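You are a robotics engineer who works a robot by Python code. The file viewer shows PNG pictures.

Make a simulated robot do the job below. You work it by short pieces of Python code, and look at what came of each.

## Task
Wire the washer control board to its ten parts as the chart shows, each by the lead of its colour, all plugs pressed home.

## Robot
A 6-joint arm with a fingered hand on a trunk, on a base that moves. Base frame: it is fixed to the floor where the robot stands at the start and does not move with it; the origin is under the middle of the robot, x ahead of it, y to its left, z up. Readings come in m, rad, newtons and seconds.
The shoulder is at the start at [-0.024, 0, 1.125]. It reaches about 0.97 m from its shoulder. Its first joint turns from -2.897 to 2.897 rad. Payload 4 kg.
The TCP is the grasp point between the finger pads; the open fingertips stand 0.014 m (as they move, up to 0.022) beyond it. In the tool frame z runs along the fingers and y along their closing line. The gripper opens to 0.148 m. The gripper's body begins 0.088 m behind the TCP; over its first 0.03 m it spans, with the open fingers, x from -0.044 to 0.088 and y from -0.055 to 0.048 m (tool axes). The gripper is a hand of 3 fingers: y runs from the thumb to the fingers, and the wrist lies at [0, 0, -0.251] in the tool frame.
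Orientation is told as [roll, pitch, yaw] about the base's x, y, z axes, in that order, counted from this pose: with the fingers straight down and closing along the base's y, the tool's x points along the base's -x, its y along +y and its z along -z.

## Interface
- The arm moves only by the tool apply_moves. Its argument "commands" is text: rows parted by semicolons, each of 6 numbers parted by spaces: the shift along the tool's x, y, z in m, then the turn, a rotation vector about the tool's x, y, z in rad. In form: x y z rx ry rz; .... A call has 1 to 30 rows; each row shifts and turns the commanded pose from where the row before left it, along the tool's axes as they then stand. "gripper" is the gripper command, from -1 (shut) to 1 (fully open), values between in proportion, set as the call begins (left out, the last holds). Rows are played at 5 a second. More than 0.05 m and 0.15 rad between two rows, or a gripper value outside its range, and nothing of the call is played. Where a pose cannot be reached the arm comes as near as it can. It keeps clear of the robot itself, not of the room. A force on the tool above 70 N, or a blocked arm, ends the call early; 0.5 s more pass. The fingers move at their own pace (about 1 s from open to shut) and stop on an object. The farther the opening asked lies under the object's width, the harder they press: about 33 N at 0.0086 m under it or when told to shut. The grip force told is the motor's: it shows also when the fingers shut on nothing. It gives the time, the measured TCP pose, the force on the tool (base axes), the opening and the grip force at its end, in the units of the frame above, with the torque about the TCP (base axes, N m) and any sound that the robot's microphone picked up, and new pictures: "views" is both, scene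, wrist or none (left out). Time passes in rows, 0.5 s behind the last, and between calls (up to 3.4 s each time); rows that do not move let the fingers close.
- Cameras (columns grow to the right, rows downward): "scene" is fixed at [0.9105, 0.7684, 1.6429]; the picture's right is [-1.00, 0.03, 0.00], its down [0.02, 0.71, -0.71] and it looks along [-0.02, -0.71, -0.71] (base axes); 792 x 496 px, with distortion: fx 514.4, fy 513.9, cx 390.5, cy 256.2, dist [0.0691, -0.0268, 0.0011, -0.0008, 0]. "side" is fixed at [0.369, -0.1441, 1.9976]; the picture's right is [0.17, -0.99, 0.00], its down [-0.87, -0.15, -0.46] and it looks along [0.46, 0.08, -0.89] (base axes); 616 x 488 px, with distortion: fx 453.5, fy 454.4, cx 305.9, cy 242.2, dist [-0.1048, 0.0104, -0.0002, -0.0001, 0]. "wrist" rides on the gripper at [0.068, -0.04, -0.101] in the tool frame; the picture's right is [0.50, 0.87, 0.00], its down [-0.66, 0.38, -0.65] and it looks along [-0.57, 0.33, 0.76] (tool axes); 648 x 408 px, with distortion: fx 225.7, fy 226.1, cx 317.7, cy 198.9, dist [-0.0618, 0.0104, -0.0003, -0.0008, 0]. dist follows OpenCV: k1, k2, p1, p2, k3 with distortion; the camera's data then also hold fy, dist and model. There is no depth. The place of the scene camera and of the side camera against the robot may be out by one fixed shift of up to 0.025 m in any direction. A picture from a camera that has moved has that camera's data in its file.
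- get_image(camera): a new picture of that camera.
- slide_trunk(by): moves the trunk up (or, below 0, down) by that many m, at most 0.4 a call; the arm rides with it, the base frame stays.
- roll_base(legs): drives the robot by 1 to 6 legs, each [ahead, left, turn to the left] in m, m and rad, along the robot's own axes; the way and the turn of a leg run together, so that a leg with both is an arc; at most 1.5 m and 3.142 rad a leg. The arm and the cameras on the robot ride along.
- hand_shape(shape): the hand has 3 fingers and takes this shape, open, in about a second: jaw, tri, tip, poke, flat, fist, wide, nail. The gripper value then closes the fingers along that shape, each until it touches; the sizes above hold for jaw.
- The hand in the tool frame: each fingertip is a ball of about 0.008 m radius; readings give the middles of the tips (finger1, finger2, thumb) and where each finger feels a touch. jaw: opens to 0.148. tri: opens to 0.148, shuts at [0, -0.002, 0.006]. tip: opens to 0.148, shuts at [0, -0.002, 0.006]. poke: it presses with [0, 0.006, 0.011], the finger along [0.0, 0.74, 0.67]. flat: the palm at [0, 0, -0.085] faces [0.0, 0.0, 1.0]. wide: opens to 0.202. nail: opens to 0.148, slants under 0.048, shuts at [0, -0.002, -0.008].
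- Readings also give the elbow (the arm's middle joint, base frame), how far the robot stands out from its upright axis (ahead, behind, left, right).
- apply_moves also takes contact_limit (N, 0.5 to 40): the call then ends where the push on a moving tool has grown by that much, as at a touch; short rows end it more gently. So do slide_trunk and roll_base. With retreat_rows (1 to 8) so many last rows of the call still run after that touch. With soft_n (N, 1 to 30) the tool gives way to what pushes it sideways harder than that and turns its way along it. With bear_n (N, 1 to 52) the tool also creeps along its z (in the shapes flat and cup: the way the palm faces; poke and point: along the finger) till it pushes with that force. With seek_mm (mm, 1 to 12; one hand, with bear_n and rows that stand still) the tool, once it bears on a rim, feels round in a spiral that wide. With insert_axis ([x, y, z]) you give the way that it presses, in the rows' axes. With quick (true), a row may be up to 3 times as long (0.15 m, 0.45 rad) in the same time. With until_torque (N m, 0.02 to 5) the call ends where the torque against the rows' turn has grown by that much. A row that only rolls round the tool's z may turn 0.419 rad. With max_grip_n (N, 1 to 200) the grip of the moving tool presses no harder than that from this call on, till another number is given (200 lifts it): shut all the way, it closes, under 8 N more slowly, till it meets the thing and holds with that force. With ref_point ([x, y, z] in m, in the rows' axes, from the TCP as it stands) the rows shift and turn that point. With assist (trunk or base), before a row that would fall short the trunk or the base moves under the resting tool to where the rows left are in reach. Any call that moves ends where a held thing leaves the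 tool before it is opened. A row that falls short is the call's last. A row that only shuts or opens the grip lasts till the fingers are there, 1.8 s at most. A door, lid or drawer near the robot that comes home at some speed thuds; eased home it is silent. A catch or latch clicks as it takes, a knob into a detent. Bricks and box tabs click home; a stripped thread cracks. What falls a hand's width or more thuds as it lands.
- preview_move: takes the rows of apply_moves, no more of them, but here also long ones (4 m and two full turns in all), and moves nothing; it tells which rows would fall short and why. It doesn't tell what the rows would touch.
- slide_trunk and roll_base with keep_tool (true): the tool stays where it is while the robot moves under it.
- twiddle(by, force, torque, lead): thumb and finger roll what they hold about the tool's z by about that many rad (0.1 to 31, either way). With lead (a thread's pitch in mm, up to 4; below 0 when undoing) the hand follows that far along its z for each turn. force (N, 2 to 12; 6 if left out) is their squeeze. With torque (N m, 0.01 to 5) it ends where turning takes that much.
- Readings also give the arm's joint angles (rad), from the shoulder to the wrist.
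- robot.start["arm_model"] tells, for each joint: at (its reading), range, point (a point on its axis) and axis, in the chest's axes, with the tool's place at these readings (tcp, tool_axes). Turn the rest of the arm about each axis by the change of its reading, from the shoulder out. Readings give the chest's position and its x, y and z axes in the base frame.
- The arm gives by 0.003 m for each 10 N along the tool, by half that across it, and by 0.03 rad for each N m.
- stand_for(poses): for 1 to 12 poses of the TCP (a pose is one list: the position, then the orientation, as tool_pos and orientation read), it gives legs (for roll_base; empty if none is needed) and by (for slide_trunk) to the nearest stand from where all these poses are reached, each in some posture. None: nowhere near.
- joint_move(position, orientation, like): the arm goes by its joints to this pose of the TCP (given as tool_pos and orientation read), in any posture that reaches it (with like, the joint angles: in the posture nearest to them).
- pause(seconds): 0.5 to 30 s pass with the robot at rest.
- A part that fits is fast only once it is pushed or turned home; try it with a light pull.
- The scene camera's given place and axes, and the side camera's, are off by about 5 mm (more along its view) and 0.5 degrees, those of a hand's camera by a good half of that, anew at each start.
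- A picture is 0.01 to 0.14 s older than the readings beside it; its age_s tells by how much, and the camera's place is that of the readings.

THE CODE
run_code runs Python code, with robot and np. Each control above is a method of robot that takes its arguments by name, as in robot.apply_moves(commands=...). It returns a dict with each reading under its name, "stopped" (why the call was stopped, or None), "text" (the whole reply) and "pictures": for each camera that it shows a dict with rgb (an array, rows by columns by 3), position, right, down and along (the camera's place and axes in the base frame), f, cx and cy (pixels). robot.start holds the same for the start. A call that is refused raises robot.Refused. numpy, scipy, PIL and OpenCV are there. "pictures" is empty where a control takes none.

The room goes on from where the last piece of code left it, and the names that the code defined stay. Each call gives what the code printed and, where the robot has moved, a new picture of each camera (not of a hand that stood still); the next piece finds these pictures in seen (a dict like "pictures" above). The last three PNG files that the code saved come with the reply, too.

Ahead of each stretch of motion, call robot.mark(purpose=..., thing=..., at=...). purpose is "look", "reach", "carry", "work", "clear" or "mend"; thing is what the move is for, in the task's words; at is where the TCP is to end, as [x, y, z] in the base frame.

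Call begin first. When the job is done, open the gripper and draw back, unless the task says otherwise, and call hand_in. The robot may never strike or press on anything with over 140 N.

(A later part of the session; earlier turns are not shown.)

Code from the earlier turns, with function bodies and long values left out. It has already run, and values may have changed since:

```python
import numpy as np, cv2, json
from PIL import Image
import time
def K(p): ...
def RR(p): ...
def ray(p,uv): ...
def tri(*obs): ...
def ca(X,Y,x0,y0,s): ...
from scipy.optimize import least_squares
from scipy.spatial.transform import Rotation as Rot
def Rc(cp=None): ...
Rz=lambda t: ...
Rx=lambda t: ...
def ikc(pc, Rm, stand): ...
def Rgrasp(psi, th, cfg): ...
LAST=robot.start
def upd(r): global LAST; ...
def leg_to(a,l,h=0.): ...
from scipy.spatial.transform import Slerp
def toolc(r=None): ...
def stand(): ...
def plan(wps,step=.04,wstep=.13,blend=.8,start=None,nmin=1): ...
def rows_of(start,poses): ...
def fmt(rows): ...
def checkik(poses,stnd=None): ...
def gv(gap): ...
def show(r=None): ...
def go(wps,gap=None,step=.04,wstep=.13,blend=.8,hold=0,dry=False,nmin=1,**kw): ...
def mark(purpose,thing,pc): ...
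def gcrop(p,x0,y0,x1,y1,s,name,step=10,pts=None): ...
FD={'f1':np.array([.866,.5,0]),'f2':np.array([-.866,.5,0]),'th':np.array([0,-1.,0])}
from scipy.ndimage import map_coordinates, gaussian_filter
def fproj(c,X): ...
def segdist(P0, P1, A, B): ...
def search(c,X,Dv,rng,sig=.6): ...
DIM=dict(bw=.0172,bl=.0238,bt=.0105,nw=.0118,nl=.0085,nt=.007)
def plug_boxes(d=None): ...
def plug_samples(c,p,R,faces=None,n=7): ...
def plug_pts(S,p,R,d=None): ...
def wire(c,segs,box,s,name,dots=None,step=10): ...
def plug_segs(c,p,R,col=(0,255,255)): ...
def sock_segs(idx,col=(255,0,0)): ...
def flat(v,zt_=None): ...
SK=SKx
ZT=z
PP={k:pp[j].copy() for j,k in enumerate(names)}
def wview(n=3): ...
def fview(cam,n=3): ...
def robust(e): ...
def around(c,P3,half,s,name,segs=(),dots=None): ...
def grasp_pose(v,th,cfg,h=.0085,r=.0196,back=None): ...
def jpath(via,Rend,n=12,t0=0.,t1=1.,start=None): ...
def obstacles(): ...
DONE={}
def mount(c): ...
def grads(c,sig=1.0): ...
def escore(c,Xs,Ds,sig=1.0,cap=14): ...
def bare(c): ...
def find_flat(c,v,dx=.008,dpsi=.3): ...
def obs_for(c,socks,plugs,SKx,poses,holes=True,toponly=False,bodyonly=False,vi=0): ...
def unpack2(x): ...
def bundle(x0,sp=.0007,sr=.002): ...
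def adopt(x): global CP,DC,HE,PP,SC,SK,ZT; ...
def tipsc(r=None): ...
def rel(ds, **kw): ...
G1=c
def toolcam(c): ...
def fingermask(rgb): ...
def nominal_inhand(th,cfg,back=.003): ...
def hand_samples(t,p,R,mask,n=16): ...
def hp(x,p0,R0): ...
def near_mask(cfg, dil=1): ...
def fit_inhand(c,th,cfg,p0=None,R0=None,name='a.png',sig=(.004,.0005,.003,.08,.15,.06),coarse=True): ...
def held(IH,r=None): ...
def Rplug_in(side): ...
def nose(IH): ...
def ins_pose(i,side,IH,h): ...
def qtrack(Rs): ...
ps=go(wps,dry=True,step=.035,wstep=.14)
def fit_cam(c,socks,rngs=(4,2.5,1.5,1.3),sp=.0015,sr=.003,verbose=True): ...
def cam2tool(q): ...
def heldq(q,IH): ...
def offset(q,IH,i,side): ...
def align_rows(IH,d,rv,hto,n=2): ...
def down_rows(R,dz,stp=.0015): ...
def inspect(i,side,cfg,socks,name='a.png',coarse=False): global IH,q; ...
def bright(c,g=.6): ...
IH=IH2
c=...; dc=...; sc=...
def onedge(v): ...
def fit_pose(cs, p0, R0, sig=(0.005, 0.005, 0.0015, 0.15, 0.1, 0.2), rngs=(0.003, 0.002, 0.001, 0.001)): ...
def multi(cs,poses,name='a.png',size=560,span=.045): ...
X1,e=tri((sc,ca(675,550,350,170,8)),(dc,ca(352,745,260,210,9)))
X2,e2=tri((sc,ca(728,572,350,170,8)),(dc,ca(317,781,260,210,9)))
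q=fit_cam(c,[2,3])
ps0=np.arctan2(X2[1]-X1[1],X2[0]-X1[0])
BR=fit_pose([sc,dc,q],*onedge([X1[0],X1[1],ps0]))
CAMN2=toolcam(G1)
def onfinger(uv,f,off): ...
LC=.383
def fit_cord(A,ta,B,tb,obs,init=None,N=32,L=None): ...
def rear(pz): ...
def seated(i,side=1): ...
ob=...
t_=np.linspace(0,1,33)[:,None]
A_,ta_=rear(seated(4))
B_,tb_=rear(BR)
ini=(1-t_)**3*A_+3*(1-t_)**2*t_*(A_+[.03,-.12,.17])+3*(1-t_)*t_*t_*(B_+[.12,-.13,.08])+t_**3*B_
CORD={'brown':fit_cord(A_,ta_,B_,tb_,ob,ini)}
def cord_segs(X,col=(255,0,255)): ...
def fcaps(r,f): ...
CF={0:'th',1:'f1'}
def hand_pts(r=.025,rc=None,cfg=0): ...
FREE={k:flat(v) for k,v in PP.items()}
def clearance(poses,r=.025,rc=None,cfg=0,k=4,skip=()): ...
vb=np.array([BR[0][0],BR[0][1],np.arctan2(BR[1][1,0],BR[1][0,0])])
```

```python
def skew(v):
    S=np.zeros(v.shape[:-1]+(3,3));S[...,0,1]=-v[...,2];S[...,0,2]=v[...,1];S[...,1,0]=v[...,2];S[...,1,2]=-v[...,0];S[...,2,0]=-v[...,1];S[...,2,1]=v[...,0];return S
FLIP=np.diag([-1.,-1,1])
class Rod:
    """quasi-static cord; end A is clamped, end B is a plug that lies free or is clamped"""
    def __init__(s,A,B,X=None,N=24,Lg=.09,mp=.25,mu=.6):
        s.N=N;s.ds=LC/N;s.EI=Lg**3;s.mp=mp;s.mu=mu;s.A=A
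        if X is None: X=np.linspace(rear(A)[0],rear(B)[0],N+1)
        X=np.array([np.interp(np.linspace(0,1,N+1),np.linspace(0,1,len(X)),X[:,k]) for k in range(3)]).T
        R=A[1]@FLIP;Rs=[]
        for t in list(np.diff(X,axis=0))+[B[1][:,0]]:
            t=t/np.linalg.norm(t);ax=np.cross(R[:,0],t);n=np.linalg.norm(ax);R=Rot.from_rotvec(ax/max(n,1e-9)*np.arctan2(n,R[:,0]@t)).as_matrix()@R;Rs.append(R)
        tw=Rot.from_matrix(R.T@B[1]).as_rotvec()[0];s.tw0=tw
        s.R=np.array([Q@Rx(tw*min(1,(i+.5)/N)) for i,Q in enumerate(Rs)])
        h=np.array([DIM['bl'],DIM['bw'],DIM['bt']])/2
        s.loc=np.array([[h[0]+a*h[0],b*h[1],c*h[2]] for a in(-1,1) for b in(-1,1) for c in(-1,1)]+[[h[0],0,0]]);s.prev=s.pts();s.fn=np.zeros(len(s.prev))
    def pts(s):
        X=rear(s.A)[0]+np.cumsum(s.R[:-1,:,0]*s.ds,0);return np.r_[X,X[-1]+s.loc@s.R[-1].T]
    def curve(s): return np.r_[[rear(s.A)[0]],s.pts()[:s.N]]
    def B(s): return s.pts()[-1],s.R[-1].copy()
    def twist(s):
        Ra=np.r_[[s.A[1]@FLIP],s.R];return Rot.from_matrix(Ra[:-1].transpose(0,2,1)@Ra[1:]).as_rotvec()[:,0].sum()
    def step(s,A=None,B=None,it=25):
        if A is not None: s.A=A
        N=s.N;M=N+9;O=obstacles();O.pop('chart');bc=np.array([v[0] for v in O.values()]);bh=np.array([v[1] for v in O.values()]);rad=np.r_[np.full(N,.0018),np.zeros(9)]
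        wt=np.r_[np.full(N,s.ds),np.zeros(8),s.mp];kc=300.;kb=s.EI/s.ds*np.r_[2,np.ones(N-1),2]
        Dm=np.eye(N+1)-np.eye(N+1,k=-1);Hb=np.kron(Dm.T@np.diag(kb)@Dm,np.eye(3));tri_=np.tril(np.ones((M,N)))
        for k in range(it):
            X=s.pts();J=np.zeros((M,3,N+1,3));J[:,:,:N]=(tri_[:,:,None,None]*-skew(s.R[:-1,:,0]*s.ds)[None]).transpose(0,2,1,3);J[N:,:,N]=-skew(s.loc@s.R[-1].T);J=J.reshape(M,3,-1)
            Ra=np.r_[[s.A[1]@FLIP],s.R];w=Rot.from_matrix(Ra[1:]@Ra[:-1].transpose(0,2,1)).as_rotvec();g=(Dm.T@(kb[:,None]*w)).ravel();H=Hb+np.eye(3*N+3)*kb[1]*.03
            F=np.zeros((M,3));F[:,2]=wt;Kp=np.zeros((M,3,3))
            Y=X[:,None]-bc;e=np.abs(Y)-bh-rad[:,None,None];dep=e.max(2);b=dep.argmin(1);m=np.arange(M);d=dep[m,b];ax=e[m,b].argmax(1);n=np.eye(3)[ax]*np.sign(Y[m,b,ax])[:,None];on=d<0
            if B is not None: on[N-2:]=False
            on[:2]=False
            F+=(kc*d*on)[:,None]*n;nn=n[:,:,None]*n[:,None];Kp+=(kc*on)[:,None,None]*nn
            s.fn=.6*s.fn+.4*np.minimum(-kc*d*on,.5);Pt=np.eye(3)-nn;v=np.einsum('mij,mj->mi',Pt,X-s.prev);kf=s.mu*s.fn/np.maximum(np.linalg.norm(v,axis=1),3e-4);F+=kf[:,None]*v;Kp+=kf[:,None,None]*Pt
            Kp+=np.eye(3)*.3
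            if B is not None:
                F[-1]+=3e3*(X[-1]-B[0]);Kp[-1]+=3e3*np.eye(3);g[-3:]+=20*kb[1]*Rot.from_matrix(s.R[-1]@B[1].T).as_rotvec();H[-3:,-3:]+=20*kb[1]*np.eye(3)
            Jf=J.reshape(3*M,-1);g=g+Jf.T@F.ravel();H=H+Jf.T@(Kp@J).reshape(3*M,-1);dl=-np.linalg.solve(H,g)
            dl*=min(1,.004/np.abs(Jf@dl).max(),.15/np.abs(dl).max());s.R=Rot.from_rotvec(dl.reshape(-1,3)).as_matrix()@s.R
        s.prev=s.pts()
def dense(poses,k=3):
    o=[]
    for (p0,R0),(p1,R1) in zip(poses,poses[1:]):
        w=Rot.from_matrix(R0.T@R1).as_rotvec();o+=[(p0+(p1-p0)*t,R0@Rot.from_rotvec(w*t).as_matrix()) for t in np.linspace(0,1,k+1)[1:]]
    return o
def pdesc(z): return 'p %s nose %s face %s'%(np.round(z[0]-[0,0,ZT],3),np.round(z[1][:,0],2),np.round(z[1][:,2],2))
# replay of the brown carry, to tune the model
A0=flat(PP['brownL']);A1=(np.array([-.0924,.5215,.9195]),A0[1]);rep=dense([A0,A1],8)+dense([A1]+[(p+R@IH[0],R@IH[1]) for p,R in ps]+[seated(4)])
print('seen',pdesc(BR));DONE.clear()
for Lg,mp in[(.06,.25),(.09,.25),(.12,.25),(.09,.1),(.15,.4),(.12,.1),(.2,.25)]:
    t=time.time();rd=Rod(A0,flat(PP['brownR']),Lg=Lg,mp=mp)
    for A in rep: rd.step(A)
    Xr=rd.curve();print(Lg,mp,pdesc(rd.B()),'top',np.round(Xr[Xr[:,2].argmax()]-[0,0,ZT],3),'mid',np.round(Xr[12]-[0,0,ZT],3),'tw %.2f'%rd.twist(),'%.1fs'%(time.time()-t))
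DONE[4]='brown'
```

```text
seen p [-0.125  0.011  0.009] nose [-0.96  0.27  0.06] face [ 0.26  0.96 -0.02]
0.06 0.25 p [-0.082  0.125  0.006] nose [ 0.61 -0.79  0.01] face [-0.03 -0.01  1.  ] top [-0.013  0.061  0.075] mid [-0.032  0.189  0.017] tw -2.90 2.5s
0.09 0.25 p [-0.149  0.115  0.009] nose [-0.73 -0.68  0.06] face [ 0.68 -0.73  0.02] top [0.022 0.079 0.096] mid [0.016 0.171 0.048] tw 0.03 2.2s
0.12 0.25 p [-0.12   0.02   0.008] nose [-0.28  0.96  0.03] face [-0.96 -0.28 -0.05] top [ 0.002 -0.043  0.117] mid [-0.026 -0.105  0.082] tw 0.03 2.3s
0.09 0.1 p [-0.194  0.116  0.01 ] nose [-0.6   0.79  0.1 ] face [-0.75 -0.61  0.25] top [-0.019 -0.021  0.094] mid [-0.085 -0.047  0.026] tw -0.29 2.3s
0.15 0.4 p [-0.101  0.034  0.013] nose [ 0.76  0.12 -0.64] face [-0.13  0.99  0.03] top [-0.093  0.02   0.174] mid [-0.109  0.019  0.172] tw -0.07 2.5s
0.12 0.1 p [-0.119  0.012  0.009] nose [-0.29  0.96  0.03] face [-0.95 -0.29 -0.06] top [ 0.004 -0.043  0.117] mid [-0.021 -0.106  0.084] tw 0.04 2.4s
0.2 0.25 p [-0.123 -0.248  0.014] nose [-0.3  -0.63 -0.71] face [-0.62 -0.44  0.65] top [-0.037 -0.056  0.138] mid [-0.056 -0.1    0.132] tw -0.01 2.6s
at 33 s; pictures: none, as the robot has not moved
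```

```python
DONE[4]='brown'
def rodfrom(A,B,X,settle=6):
    rd=Rod(A,B,X,Lg=.115,mp=.2)
    for _ in range(settle): rd.step(B=B)
    return rd
def sim_second(rd,poses,IHx,cfg=0,every=3):
    import copy;rd=copy.deepcopy(rd);H,rad=hand_pts(.015,.002,cfg);mins=[]
    for n,(p,R) in enumerate(dense(poses,2)):
        rd.step(B=(p+R@IHx[0],R@IHx[1]));Xc=rd.curve()[:-3];mins.append((np.linalg.norm((H@R.T+p)[:,None]-Xc,axis=2)-rad[:,None]).min())
    print('hand-cord mm',np.round(np.array(mins[::every])*1e3).astype(int),'twist %.2f'%rd.twist());return rd
TH=np.radians(45)
pg,Rg=grasp_pose(vb,TH,0,h=.014,r=.013,back=.004);IHb=(Rg.T@(BR[0]-pg),Rg.T@BR[1])
rd=rodfrom(seated(4),BR,CORD['brown']);print('tw0',rd.tw0,np.abs(rd.curve()-CORD['brown'][np.round(np.linspace(0,32,25)).astype(int)]).max())
def Rseat(ydir):
    x=np.array([0,0,-1.]);y=np.array([ydir,0,0.]);return np.c_[x,y,np.cross(x,y)]
def ins_pose(i,Rp,IH,h):
    R=Rp@IH[1].T;return SK[i]+[0,0,h]-R@nose(IH),R
pe,Re=ins_pose(16,Rseat(-1),IHb,.01)
for stn in[stand(),np.array([-.478,.09,0])]:
    print([np.round(ikc(*z,stn)[0][0],2) for z in[(pg,Rg),(pe,Re)]])
_,pp_=plan([(pg+[0,0,.06],Rg),(np.array([-.06,-.06,ZT+.16]),Slerp([0,1],Rot.from_matrix([Rg,Re]))(.45).as_matrix()),(np.array([.09,-.15,ZT+.15]),Re),(pe+[0,0,.03],Re),(pe,Re)],start=(pg,Rg),step=.03)
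r2=sim_second(rd,[(pg,Rg)]+pp_,IHb);print((r2.curve()-[0,0,ZT])[::2])
print([np.round(ikc(*z,np.array([-.478,.09,0]))[0][0][4:],2) for z in pp_[::2]])
```

```text
tw0 -2.1296476802523028 0.02752205441577795
[array([-0.07,  0.82,  0.  ,  1.53,  0.23,  1.42,  0.21]), array([ 0.17,  0.57,  0.  ,  1.91,  2.68,  0.35, -2.81])]
[array([0.22, 0.82, 0.  , 1.53, 0.06, 1.44, 0.01]), array([ 0.49,  0.66,  0.  ,  1.76,  1.97,  0.46, -2.32])]
hand-cord mm [23 38 41 40 40 37 32 29 21 15 15 18 25] twist -1.71
[[ 0.      0.03    0.0483]
 [ 0.0013  0.0276  0.08  ]
 [ 0.006   0.0199  0.1106]
 [ 0.0147  0.0069  0.1384]
 [ 0.0274 -0.0106  0.1618]
 [ 0.0437 -0.0316  0.1793]
 [ 0.0629 -0.0549  0.1897]
 [ 0.0838 -0.0788  0.192 ]
 [ 0.1049 -0.1018  0.1857]
 [ 0.1244 -0.1219  0.1707]
 [ 0.1401 -0.1374  0.1477]
 [ 0.15   -0.1469  0.119 ]
 [ 0.1534 -0.15    0.0875]]
[array([0.05, 1.46, 0.01]), array([ 0.05,  1.49, -0.01]), array([ 0.04,  1.31, -0.09]), array([ 0.07,  1.11, -0.2 ]), array([ 0.16,  0.89, -0.36]), array([ 0.36,  0.63, -0.62]), array([ 0.88,  0.42, -1.2 ]), array([ 1.7 ,  0.45, -2.07]), array([ 1.85,  0.45, -2.2 ]), array([ 1.97,  0.46, -2.32])]
at 33 s; pictures: none, as the robot has not moved
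```

```python
pg,Rg=grasp_pose(vb,TH,0,h=.016,r=.0196,back=.004);hov=pg-Rg[:,2]*.018+[0,0,.017]
mark('reach','brown lead, free plug',hov)
r=upd(robot.roll_base(legs=[leg_to(-.475,.09)],keep_tool=True));show();print(stand(),r['stands out'])
wps=jpath([[-.04,.085,ZT+.125],[-.125,.04,ZT+.11],hov+[-.008,0,.03],hov],Rg,t0=.05,t1=.8)
ps=go(wps,dry=True,step=.03,wstep=.14);print(clearance(ps,r=.02,k=5))
```

```text
t 36.7 tcp [0.    0.061 0.964] F [ 0.7649 -0.6892 -1.1   ] M [ 0.0189  0.0065 -0.03  ] gap 0.0284 grip 0.1 stopped None
    fingertips: [[0.0194, 0.011, 0.0049], [-0.019, 0.0109, 0.0057], [-0.0003, -0.0221, 0.0057]]
[-0.4732  0.089   0.0033] [0.557, 0.278, 0.363, 0.26]
17 rows margin 0.47 reach 0.574 jump 0.17
[((10.9, 16, 44), 'cord brown'), ((22.9, 16, 12), 'brownR'), ((24.6, 16, 12), 'greenL'), ((36.5, 16, 0), 'table'), ((37.4, 16, 0), 'pinkR')]
at 37 s; pictures: scene, wrist, side
```

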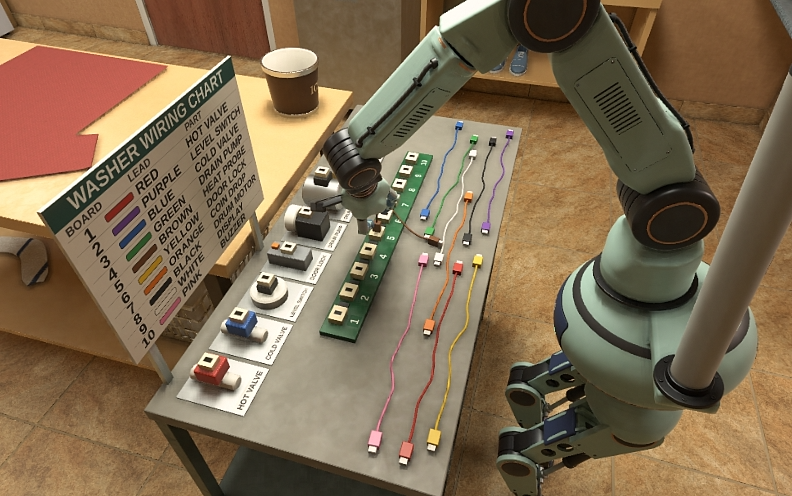

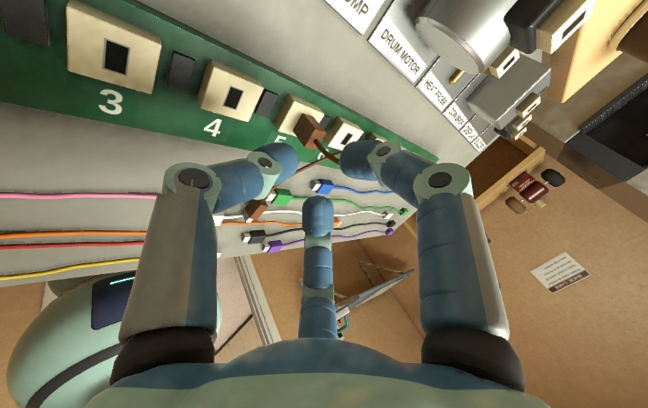

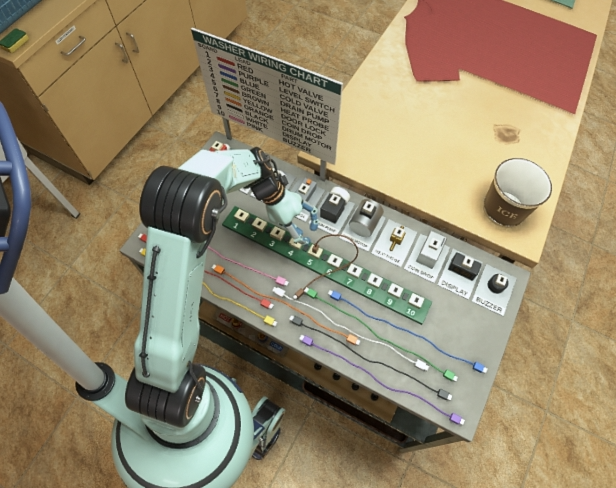

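```python
r=go(wps,gap=.0255,step=.03,wstep=.14,hold=2)
c=wview()
def coarse_pose(c,p,R,dx=.005,stp=.0007):
    S=plug_samples(bare(c),p,R);g=np.arange(-dx,dx+1e-9,stp);G=np.array([(a,b,0) for a in g for b in g]);Xp,Dv=plug_pts(S,p,R)
    s_=escore(c,Xp[None]+G[:,None],np.broadcast_to(Dv,(len(G),)+Dv.shape));return p+G[s_.argmax()],R
B2=fit_pose([c],*coarse_pose(c,*BR),sig=(.004,.004,.0007,.05,.04,.06),rngs=(.0015,.001,.001));print('moved',B2[0]-BR[0])
gl=find_flat(c,PP['greenL'],dx=.005,dpsi=.05);wl=find_flat(c,PP['whiteL'],dx=.005,dpsi=.05)
around(c,B2[0],75,6,'a.png',plug_segs(c,*B2)+plug_segs(c,*flat(gl))+plug_segs(c,*flat(wl)));
```

```text
19 rows margin 0.47 reach 0.574 jump 0.17
t 40.5 tcp [-0.1125  0.0079  0.9175] F [-0.6595 -0.5432 -0.4   ] M [-0.0281 -0.0414 -0.01  ] gap 0.0258 grip 0.1 stopped None
    mean force: [0.04, 0.48, -0.28]
    fingertips: [[0.0179, 0.0098, 0.0045], [-0.0178, 0.0103, 0.006], [-0.0003, -0.0199, 0.0059]]
    joints allow a turn about the tool's z of: [2.967, -2.967]
    err mm [-1.0154  0.5993  0.8414] rad [0.0004 0.0015 0.0014]
pose [-0.1247  0.0104  0.0093] nose dir [-0.9588  0.278   0.0585] psi 2.859 width dir [ 0.0554 -0.019   0.9983] rms 0.50
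moved [ 0.0003 -0.0006  0.0001]
flat [-0.1071 -0.0164  1.5224] moved [0.0006 0.0005 0.0087]
flat [-0.1463  0.0578  1.574 ] moved [ 0.0002 -0.0006 -0.0043]
at 41 s; pictures: scene, wrist, side, a.png
```

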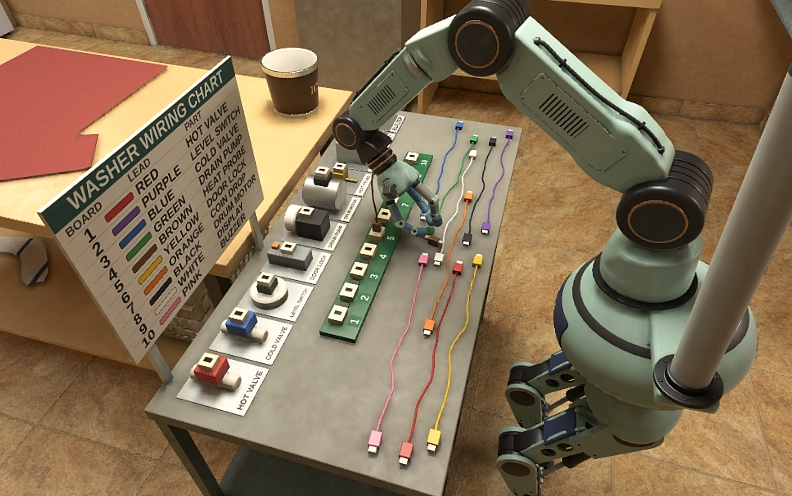

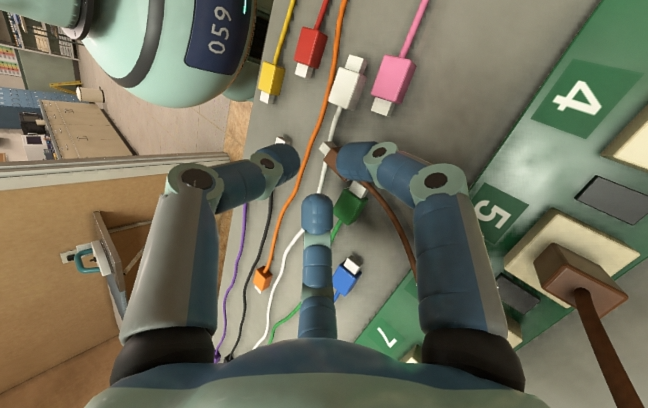

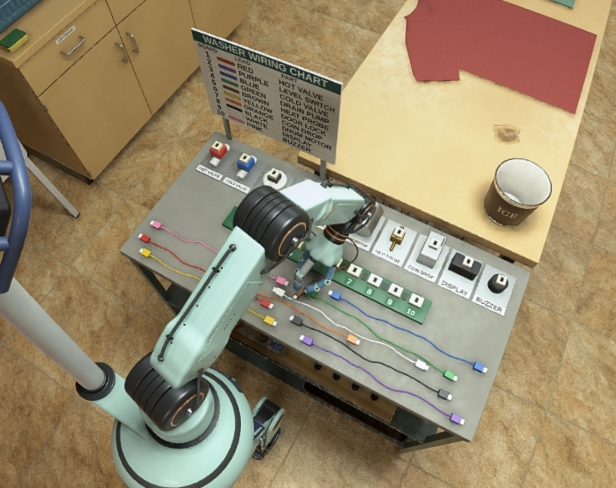

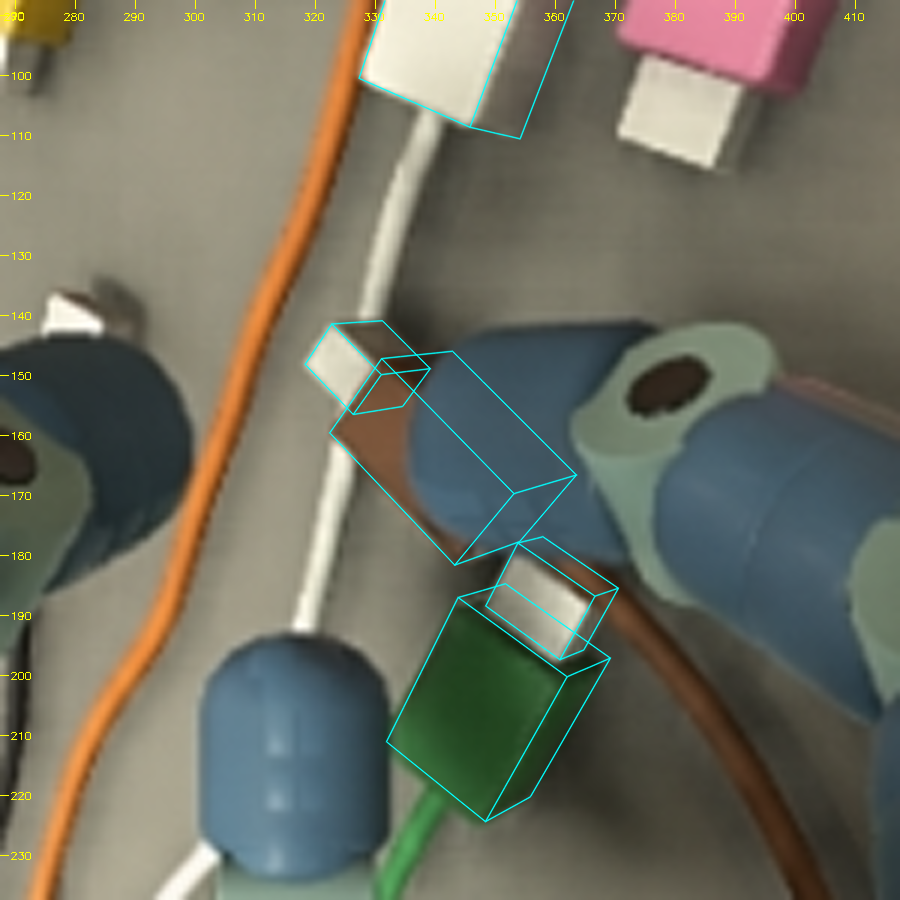

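```python
def go(wps,gap=None,step=.04,wstep=.13,blend=.8,hold=0,dry=False,nmin=1,start=None,**kw):
    s0,poses=plan(wps,step,wstep,blend,start=start,nmin=nmin);rows=rows_of(s0,poses)+[np.zeros(6)]*hold
    ck=checkik(poses);print(len(rows),'rows',ck)
    if dry: return poses
    assert not ck.startswith('unreach')
    if gap is not None: kw['gripper']=gv(gap)
    for i in range(0,len(rows),30):
        r=upd(robot.apply_moves(commands=fmt(rows[i:i+30]),**kw))
        if r['stopped']: break
    show();p,R=toolc();print('    err mm',np.round((p-poses[-1][0])*1e3,1))
    return r
def show(r=None):
    r=LAST if r is None else r
    p,R=toolc(r);F=Rc().T@np.array(r.get('mean force',r['wrist_force']))
    print('t',r['time_s'],'tcp',p,'F',np.round(F,1),'gap',r['finger_gap'],'grip',r['grip_force'],'|',(r['stopped'] or '')[:70],'|',r.get('heard',''))
    if r.get('touch') is not None: print('    tips',r['fingertips'],'touch',r['touch'])
    for ln in r['text'].split('\n'):
        if not ln.startswith(('time_s','tool_pos','orientation','wrist_force','moment','finger','grip_force','shape','joint','elbow','trunk travel','robot x','stands out','chest','mean force','touch','stopped in row')): print('   ',ln)
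def mid2(a,b): return (a[0]+b[0])/2,Slerp([0,1],Rot.from_matrix([a[1],b[1]]))(.5).as_matrix()
vb=np.array([B2[0][0],B2[0][1],2.865])
pg,Rg=grasp_pose(vb,TH,0,h=.0158,r=.0200,back=.005)
mark('reach','brown lead, free plug',pg)
r=go([(pg+[0,0,.012],Rg),(pg,Rg)],step=.006,start=cam2tool(c),contact_limit=3);print(tipsc()-[0,0,ZT])
mark('work','brown lead, free plug',toolc()[0])
r=rel([[0,0,-.0015],[0,0,-.0012],[0,0,0],[0,0,0]],gripper=-1,max_grip_n=15)
c=wview();gcrop(bright(c),270,125,380,225,8,'a.png');
```

```text
7 rows margin 0.50 reach 0.575 jump 0.02
t 42.5 tcp [-0.1248  0.0103  0.8881] F [-0.4  0.4  0.9] gap 0.0258 grip 0.1 |  | 
    tips [[0.0179, 0.0098, 0.0045], [-0.0179, 0.009, 0.0055], [-0.0003, -0.0199, 0.0059]] touch [None, [-0.032, 0.0238, -0.0032], None]
    err mm [-2.1  0.5  1.2]
[[-0.1163  0.0265  0.0182]
 [-0.1273 -0.0076  0.0181]
 [-0.1424  0.015   0.0383]]
t 43.7 tcp [-0.1244  0.0109  0.8848] F [-0.  -0.1  1.6] gap 0.0039 grip 14.3 |  | 
    tips [[0.0135, 0.0069, 0.0073], [-0.0119, 0.0054, 0.0061], [0.0, -0.0073, 0.0057]] touch [[0.0075, 0.0071, 0.0069], [-0.0058, 0.0048, 0.0061], None]
at 44 s; pictures: scene, wrist, side, a.png
```

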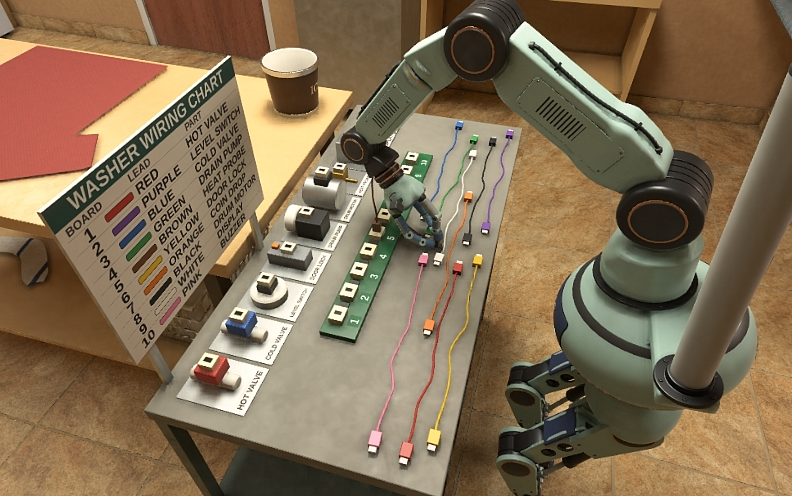

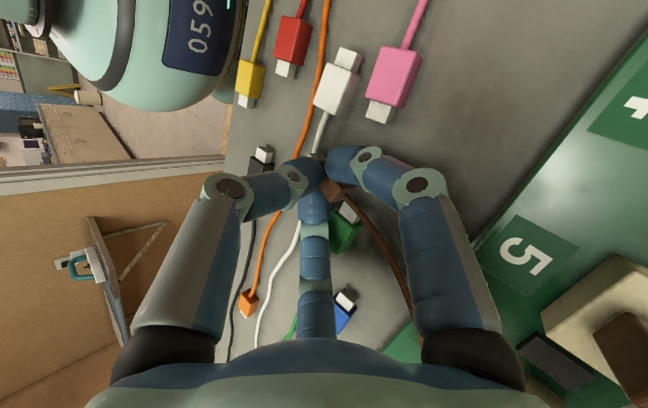

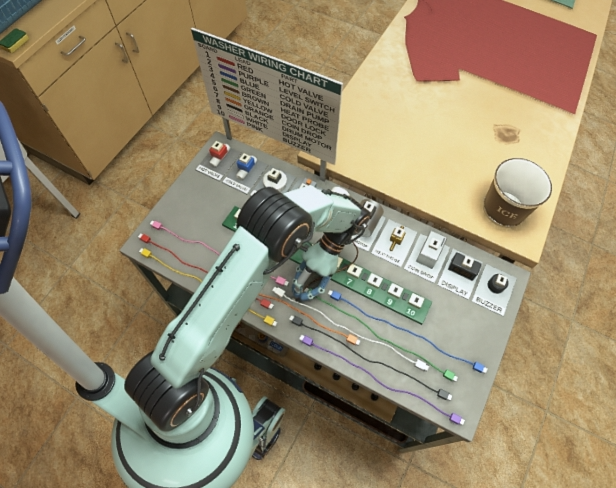

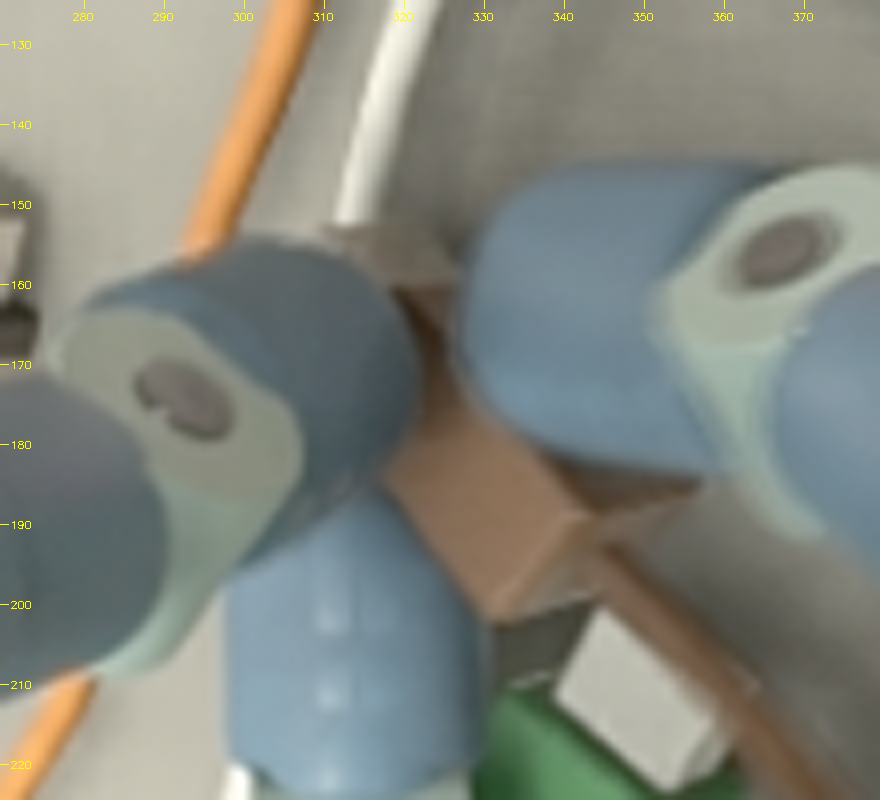

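```python
def near_mask2(c,dil=1):
    im=gaussian_filter(c['rgb'].astype(np.float32),(.7,.7,0));R_,G_,B_=im[...,0],im[...,1],im[...,2]
    blue=(B_>R_+4)&(G_>R_+2)&(R_>.42*B_);mint=(G_>R_+6)&(B_>.72*G_)
    m=cv2.morphologyEx((blue|mint).astype(np.uint8),cv2.MORPH_CLOSE,np.ones((5,5),np.uint8))
    t=toolcam(c);yy,xx=np.mgrid[120:240,260:390];nn=cv2.undistortPoints(np.c_[xx.ravel(),yy.ravel()].astype(float).reshape(-1,1,2),K(t),np.array(t['dist'],float)).reshape(-1,2)
    Y=t['position']+np.c_[nn,np.ones(len(nn))]@RR(t)*.3;E=np.tile(t['position'],(len(Y),1));d=np.full(len(Y),9.)
    for f,tp in zip(('f1','f2','th'),np.array(c['tips'])):
        if f=='f2': continue
        for k,(A,B,rad) in enumerate(fcaps(tp@FD[f],f)): d=np.minimum(d,segdist(E,Y,A+([0,0,tp[2]-.006+.001] if k==0 else 0),B))
    d=d.reshape(yy.shape);o=np.zeros_like(m);o[120:240,260:390]=((m[120:240,260:390]>0)&(d<.0115))|(d<.008)
    return cv2.dilate(o,np.ones((2*dil+1,2*dil+1),np.uint8))
def fit_inhand(c,p0,R0,name='a.png',edge=False,coarse=True,prior=1.):
    """p0,R0: expected plug pose in the tool frame. edge: the pinch is across the plug's thickness"""
    t=toolcam(c);mask=near_mask2(c);Pm=Rx(-np.pi/2) if edge else np.eye(3)   # columns: nose, pinch line, up
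    G=R0@Pm;hp_=lambda x:(p0+G@x[:3],G@Rot.from_rotvec(x[3:]).as_matrix()@Pm.T);sig=np.array((.004,.0005,.003,.06,.15,.06))*prior
    x=np.zeros(6)
    if coarse:
        best=-9;g=np.array([(a,0,b) for a in np.arange(-.005,.0051,.0005) for b in np.arange(-.004,.0041,.0005)])
        S=hand_samples(t,p0,R0,mask*0,n=10);gx,gy=grads(t,.8)
        for pit in np.arange(-.2,.41,.04):
          for yaw in(-.07,0,.07):
            Xp,Dv=plug_pts(S,*hp_(np.r_[0,0,0,0,pit,yaw]));Xs=(Xp[None]+(g@G.T)[:,None]).reshape(-1,3);Ds=np.tile(Dv,(len(g),1))
            u=fproj(t,Xs);tt=fproj(t,Xs+Ds*1e-4)-u;tt/=np.linalg.norm(tt,axis=1)[:,None];ui,vi=np.round(u).astype(int).T
            a,b=gx[vi,ui],gy[vi,ui];s=np.clip(np.linalg.norm(-a*tt[:,1:]+b*tt[:,:1],axis=1)-1.5*np.linalg.norm(a*tt[:,:1]+b*tt[:,1:],axis=1),0,10)
            s=np.where(mask[vi,ui]>0,2.,s).reshape(len(g),-1).mean(1)-1.0*pit**2-4*yaw**2;j=s.argmax()
            if s[j]>best: best=s[j];x=np.r_[g[j],0,pit,yaw]
    for rg in(2.,1.5,1.3,1.3):
        S=hand_samples(t,*hp_(x),mask);Xp,Dv=plug_pts(S,*hp_(x));u,n,ok,g_=search(t,Xp,Dv,rg);S,u,n=S[ok],u[ok],n[ok]
        o=least_squares(lambda y:np.r_[robust(((fproj(t,plug_pts(S,*hp_(y))[0])-u)*n).sum(1)/.6),y/sig],x,x_scale=[1e-3]*3+[.05]*3);x=o.x
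    p,R=hp_(x);print('in hand dx mm',np.round(x[:3]*1e3,1),'rot',np.round(x[3:],3),'n',len(S),'rms %.2f'%np.sqrt(np.mean(o.fun**2)),'| theta %.1f'%np.degrees(np.arcsin(R[2,0])),
      'tips along plug mm',np.round(((np.array(c['tips'])-p)@R@Pm)[:,[0,2]].ravel()*1e3,1))
    if name:
        t2=dict(t);t2['rgb']=bright(t,.7);wire(t2,plug_segs(t,p,R),(280,135,370,220),8,name,dots=u)
    return p,R
p,R=toolc()
mark('carry','brown plug to the heat probe',p+[0,0,.04])
r=go([(p+[0,0,.04],R)],step=.012,hold=1)
c=wview();IH0=(R.T@(B2[0]-p),R.T@B2[1]);IH0[0][0]=.0005;IH=fit_inhand(c,*IH0,edge=True)
```

```text
6 rows margin 0.52 reach 0.563 jump 0.02
t 45.2 tcp [-0.1253  0.0094  0.9238] F [0.4 0.4 0.6] gap 0.0044 grip 15.2 |  | 
    tips [[0.0126, 0.0048, 0.0065], [-0.0112, 0.0017, 0.0046], [0.0, -0.0007, 0.0017]] touch [[0.0076, 0.0037, 0.0054], [-0.0067, 0.0026, 0.005], [-0.0012, 0.0018, 0.0056]]
    err mm [-0.9 -1.5 -1. ]
in hand dx mm [0.8 1.2 0.3] rot [ 0.088  0.187 -0.077] n 79 rms 0.64 | theta 52.3 tips along plug mm [ 0.3  8.6 -1.1 10.  -1.1 14.7]
at 45 s; pictures: scene, wrist, side, a.png
```

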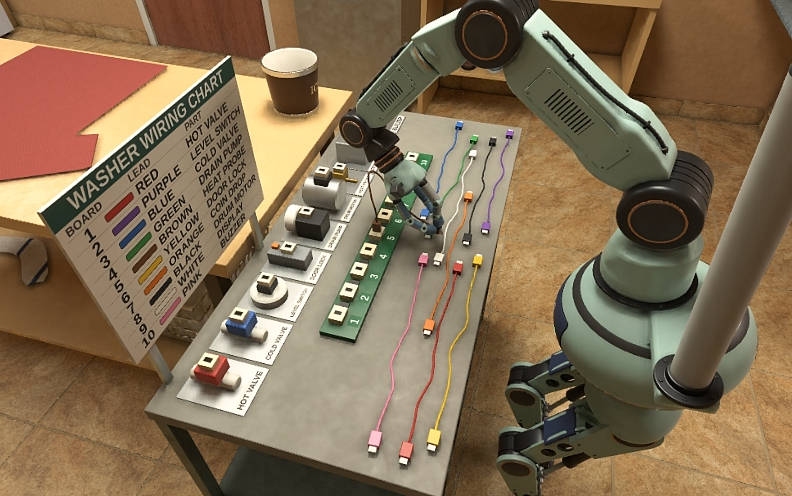

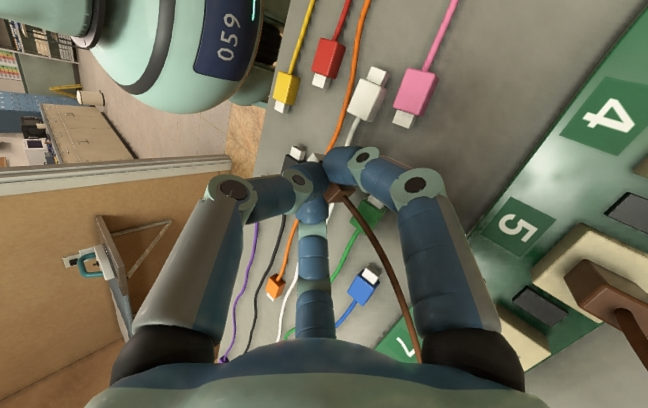

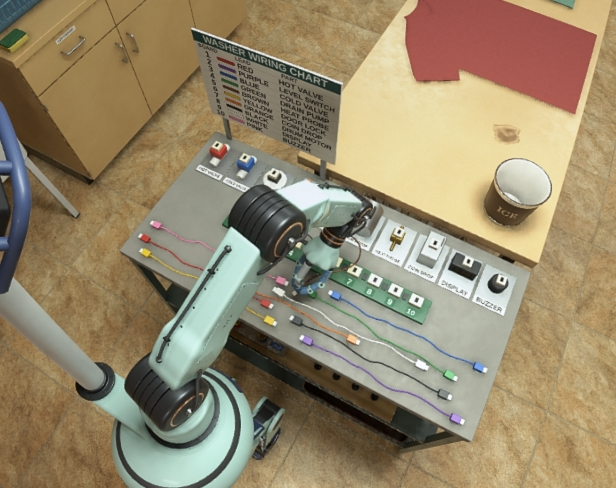

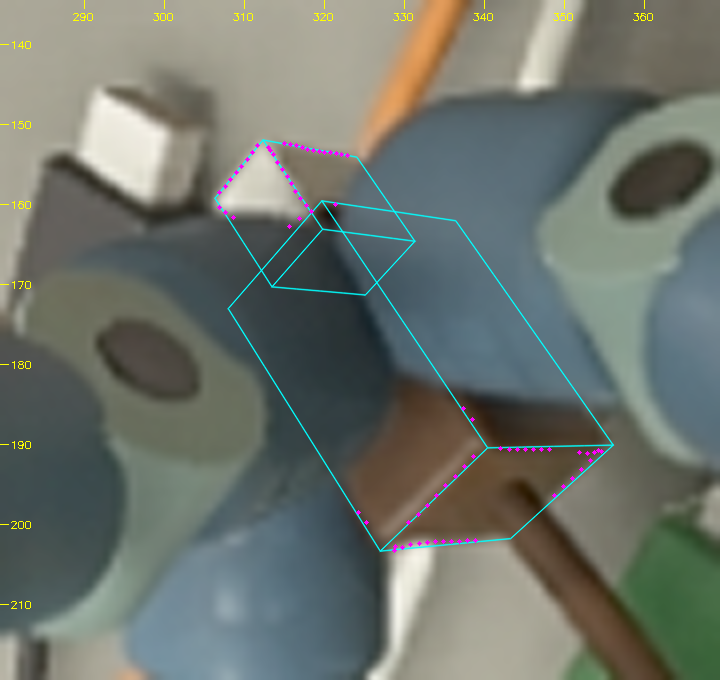

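```python
FREE.pop('brownR');CORD.pop('brown');RP=Rseat(-1)
pe,Re=ins_pose(16,RP,IH,.014);p,R=toolc();sl=Slerp([0,1],Rot.from_matrix([R,Re]))
wps=[(np.array([-.10,-.025,ZT+.125]),sl(.2).as_matrix()),(np.array([-.03,-.09,ZT+.165]),sl(.55).as_matrix()),(np.array([.09,-.15,ZT+.15]),sl(.95).as_matrix()),(pe+[0,0,.025],Re),(pe,Re)]
ps=go(wps,dry=True,step=.035,wstep=.11);print(clearance(ps,r=.013,rc=.001),clearance([ins_pose(16,RP,IH,-DIM['nl'])],r=.013,rc=.001))
mark('carry','brown plug to the heat probe',pe)
r=go(wps,step=.035,wstep=.11,hold=2)
c=wview();IH=fit_inhand(c,*IH,edge=True,coarse=False,name='b.png')
def offset(q,IH,i,RP):
    p,R=cam2tool(q);d=p+R@nose(IH)-SK[i];rv=Rot.from_matrix(R@IH[1]@RP.T).as_rotvec()
    print('nose - slot mm',np.round(d*1e3,1),'plug rot',np.round(rv,3));return d,rv
q=fit_cam(c,[15,16,17]);d,rv=offset(q,IH,16,RP)
wire(q,sock_segs(range(10,20))+plug_segs(q,*heldq(q,IH)),(190,60,450,230),4,'a.png',dots=q['dots']);
```

```text
17 rows margin 0.55 reach 0.556 jump 0.28
[((22.9, 16, 24), 'sock16'), ((30.9, 16, 24), 'part16'), ((32.1, 16, 4), 'part15'), ((41.8, 16, 8), 'sock15')] [((-0.5, 0, 24), 'sock16'), ((7.5, 0, 24), 'part16'), ((19.7, 0, 7), 'part15'), ((35.7, 0, 8), 'sock15')]
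19 rows margin 0.55 reach 0.556 jump 0.28
t 47.9 tcp [ 0.0068 -0.1092  1.0213] F [-0.1  0.6  0.2] gap 0.004 grip 15.1 | stopped in row 12: the held thing left the tool; the commanded pose is | 
    tips [[0.009, 0.0017, 0.0044], [-0.0098, 0.0003, 0.0045], [0.0005, 0.0011, 0.0011]] touch [[0.0046, 0.003, 0.009], [-0.0067, 0.0012, 0.0106], None]
    err mm [-131.4   41.3   78.6]
in hand dx mm [ 1.  -0.1 -3.5] rot [ 0.039 -0.044  0.013] n 21 rms 0.62 | theta 49.7 tips along plug mm [-0.3 15.8 -0.5 14.4 -2.9 17.3]
cam fit mm [-1.2242  1.06   -0.6507] rot [0.0003 0.0018 0.0022] n 82 rms 0.47
nose - slot mm [-141.9   42.7   88. ] plug rot [ 0.04   0.512 -0.147]
at 48 s; pictures: scene, wrist, side, b.png, a.png
```

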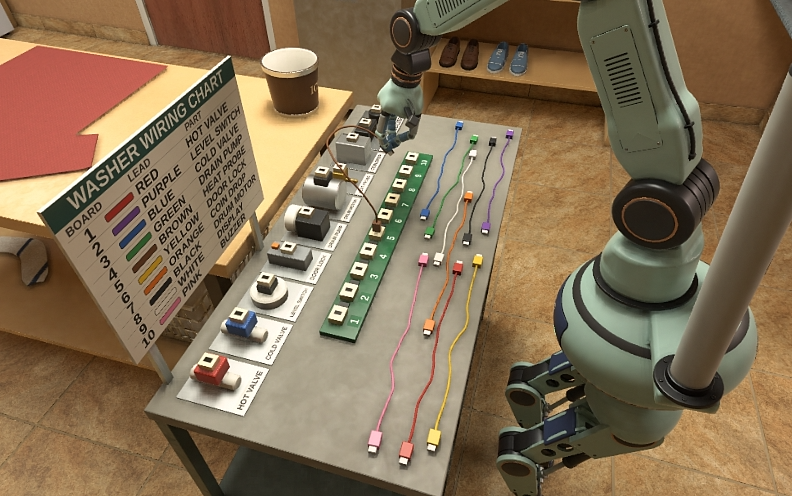

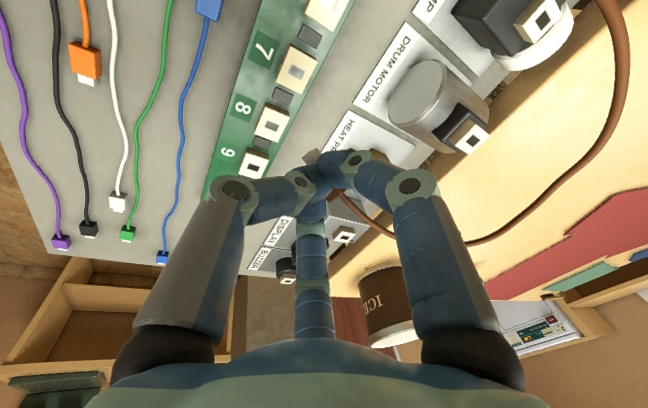

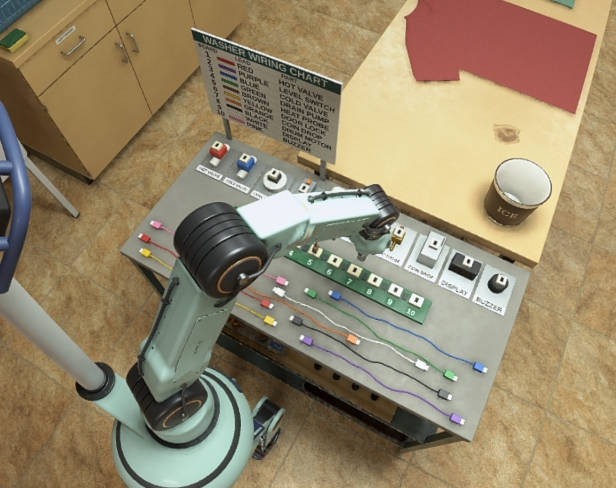

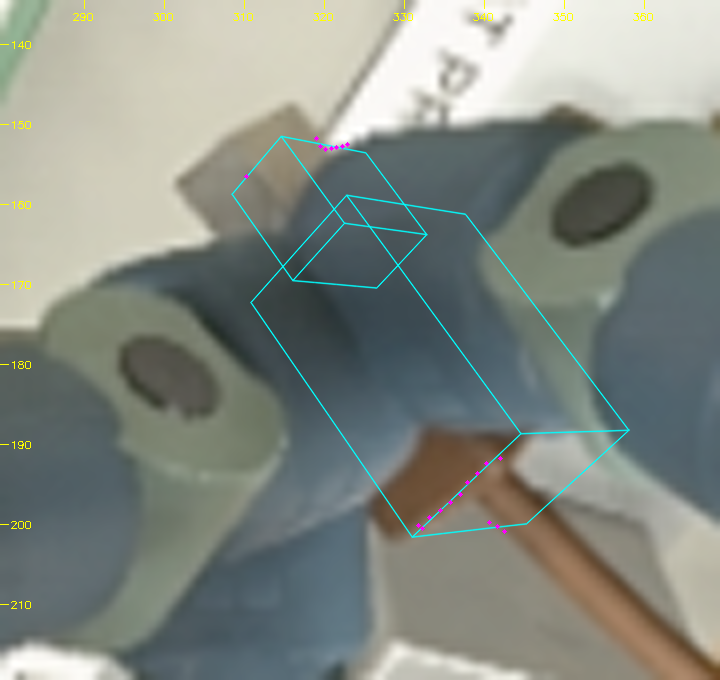

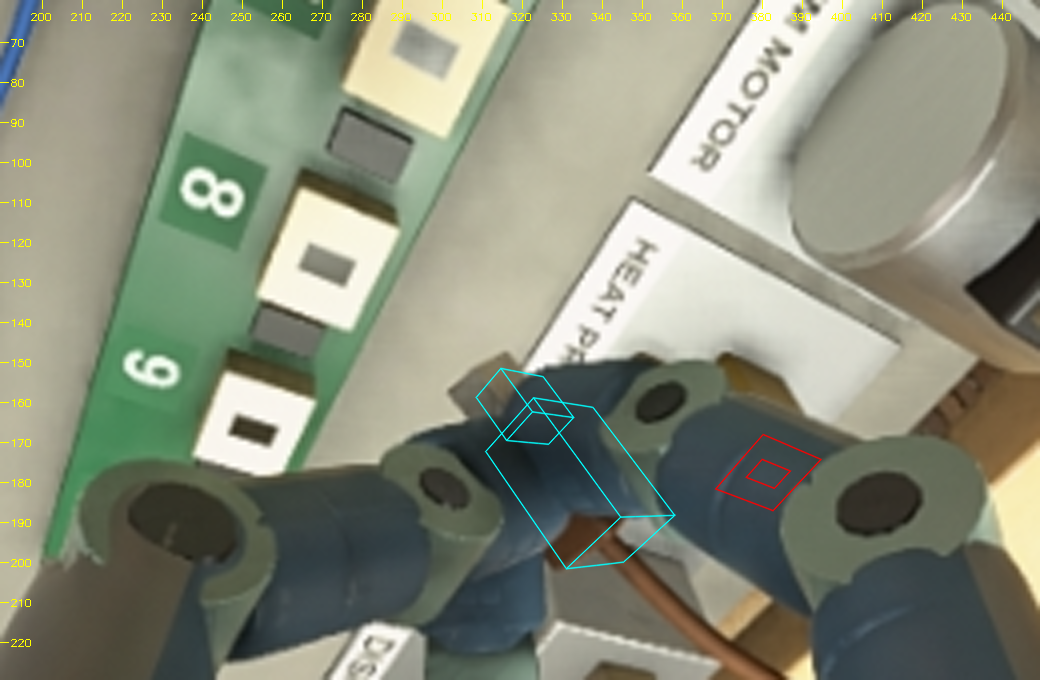

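```python
sc=fview('scene');dc=fview('side');t=toolcam(c);p,R=cam2tool(q)
mid=np.mean([v for v in LAST['touch'] if v is not None],0);best=[]
mask=near_mask2(c);gx,gy=grads(t,.8)
for thd in range(0,60,4):
  for yaw in(-.3,-.15,0,.15,.3):
    for roll in(-.3,-.15,0,.15,.3):
      G=Rgrasp(0,np.radians(thd),0).T@Rot.from_rotvec([roll,0,yaw]).as_matrix();Rp=G@Rx(np.pi/2)
      g=np.array([(a,0,b) for a in np.arange(-.004,.008,.001) for b in(-.009,-.008,-.007)]);S=hand_samples(t,mid+G@[0,0,-.008],Rp,mask*0,n=10)
      Xp,Dv=plug_pts(S,mid,Rp);Xs=(Xp[None]+(g@G.T)[:,None]).reshape(-1,3);Ds=np.tile(Dv,(len(g),1));u=fproj(t,Xs);tt=fproj(t,Xs+Ds*1e-4)-u;tt/=np.linalg.norm(tt,axis=1)[:,None];ui,vi=np.round(u).astype(int).T
      a,b=gx[vi,ui],gy[vi,ui];s=np.clip(np.linalg.norm(-a*tt[:,1:]+b*tt[:,:1],axis=1)-1.5*np.linalg.norm(a*tt[:,:1]+b*tt[:,1:],axis=1),0,10)
      s=np.where(mask[vi,ui]>0,2.,s).reshape(len(g),-1).mean(1);j=s.argmax();best.append((s[j],thd,yaw,roll,mid+G@g[j],Rp))
best.sort(key=lambda b:-b[0]);print([b[:4] for b in best[:4]])
IH=fit_inhand(c,best[0][4],best[0][5],edge=True,coarse=False,name=None,prior=1.5);print(pdesc(heldq(q,IH)))
multi([sc,dc,q],[heldq(q,IH)],size=480,span=.03)
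```

```text
[(np.float64(4.12551113780436), 32, -0.15, 0), (np.float64(4.055624785959592), 36, -0.15, 0), (np.float64(3.935031637480193), 36, -0.15, -0.15), (np.float64(3.769006603278921), 32, -0.3, 0.15)]
in hand dx mm [-0.   0.8 -1.2] rot [-0.024  0.008 -0.037] n 54 rms 0.51 | theta 31.8 tips along plug mm [ 2.3 14.7  0.1 15.8 -0.5 18. ]
p [ 0.02  -0.11   0.149] nose [-0.71  0.2  -0.67] face [0.13 0.98 0.15]
at 48 s; pictures: a.png
```

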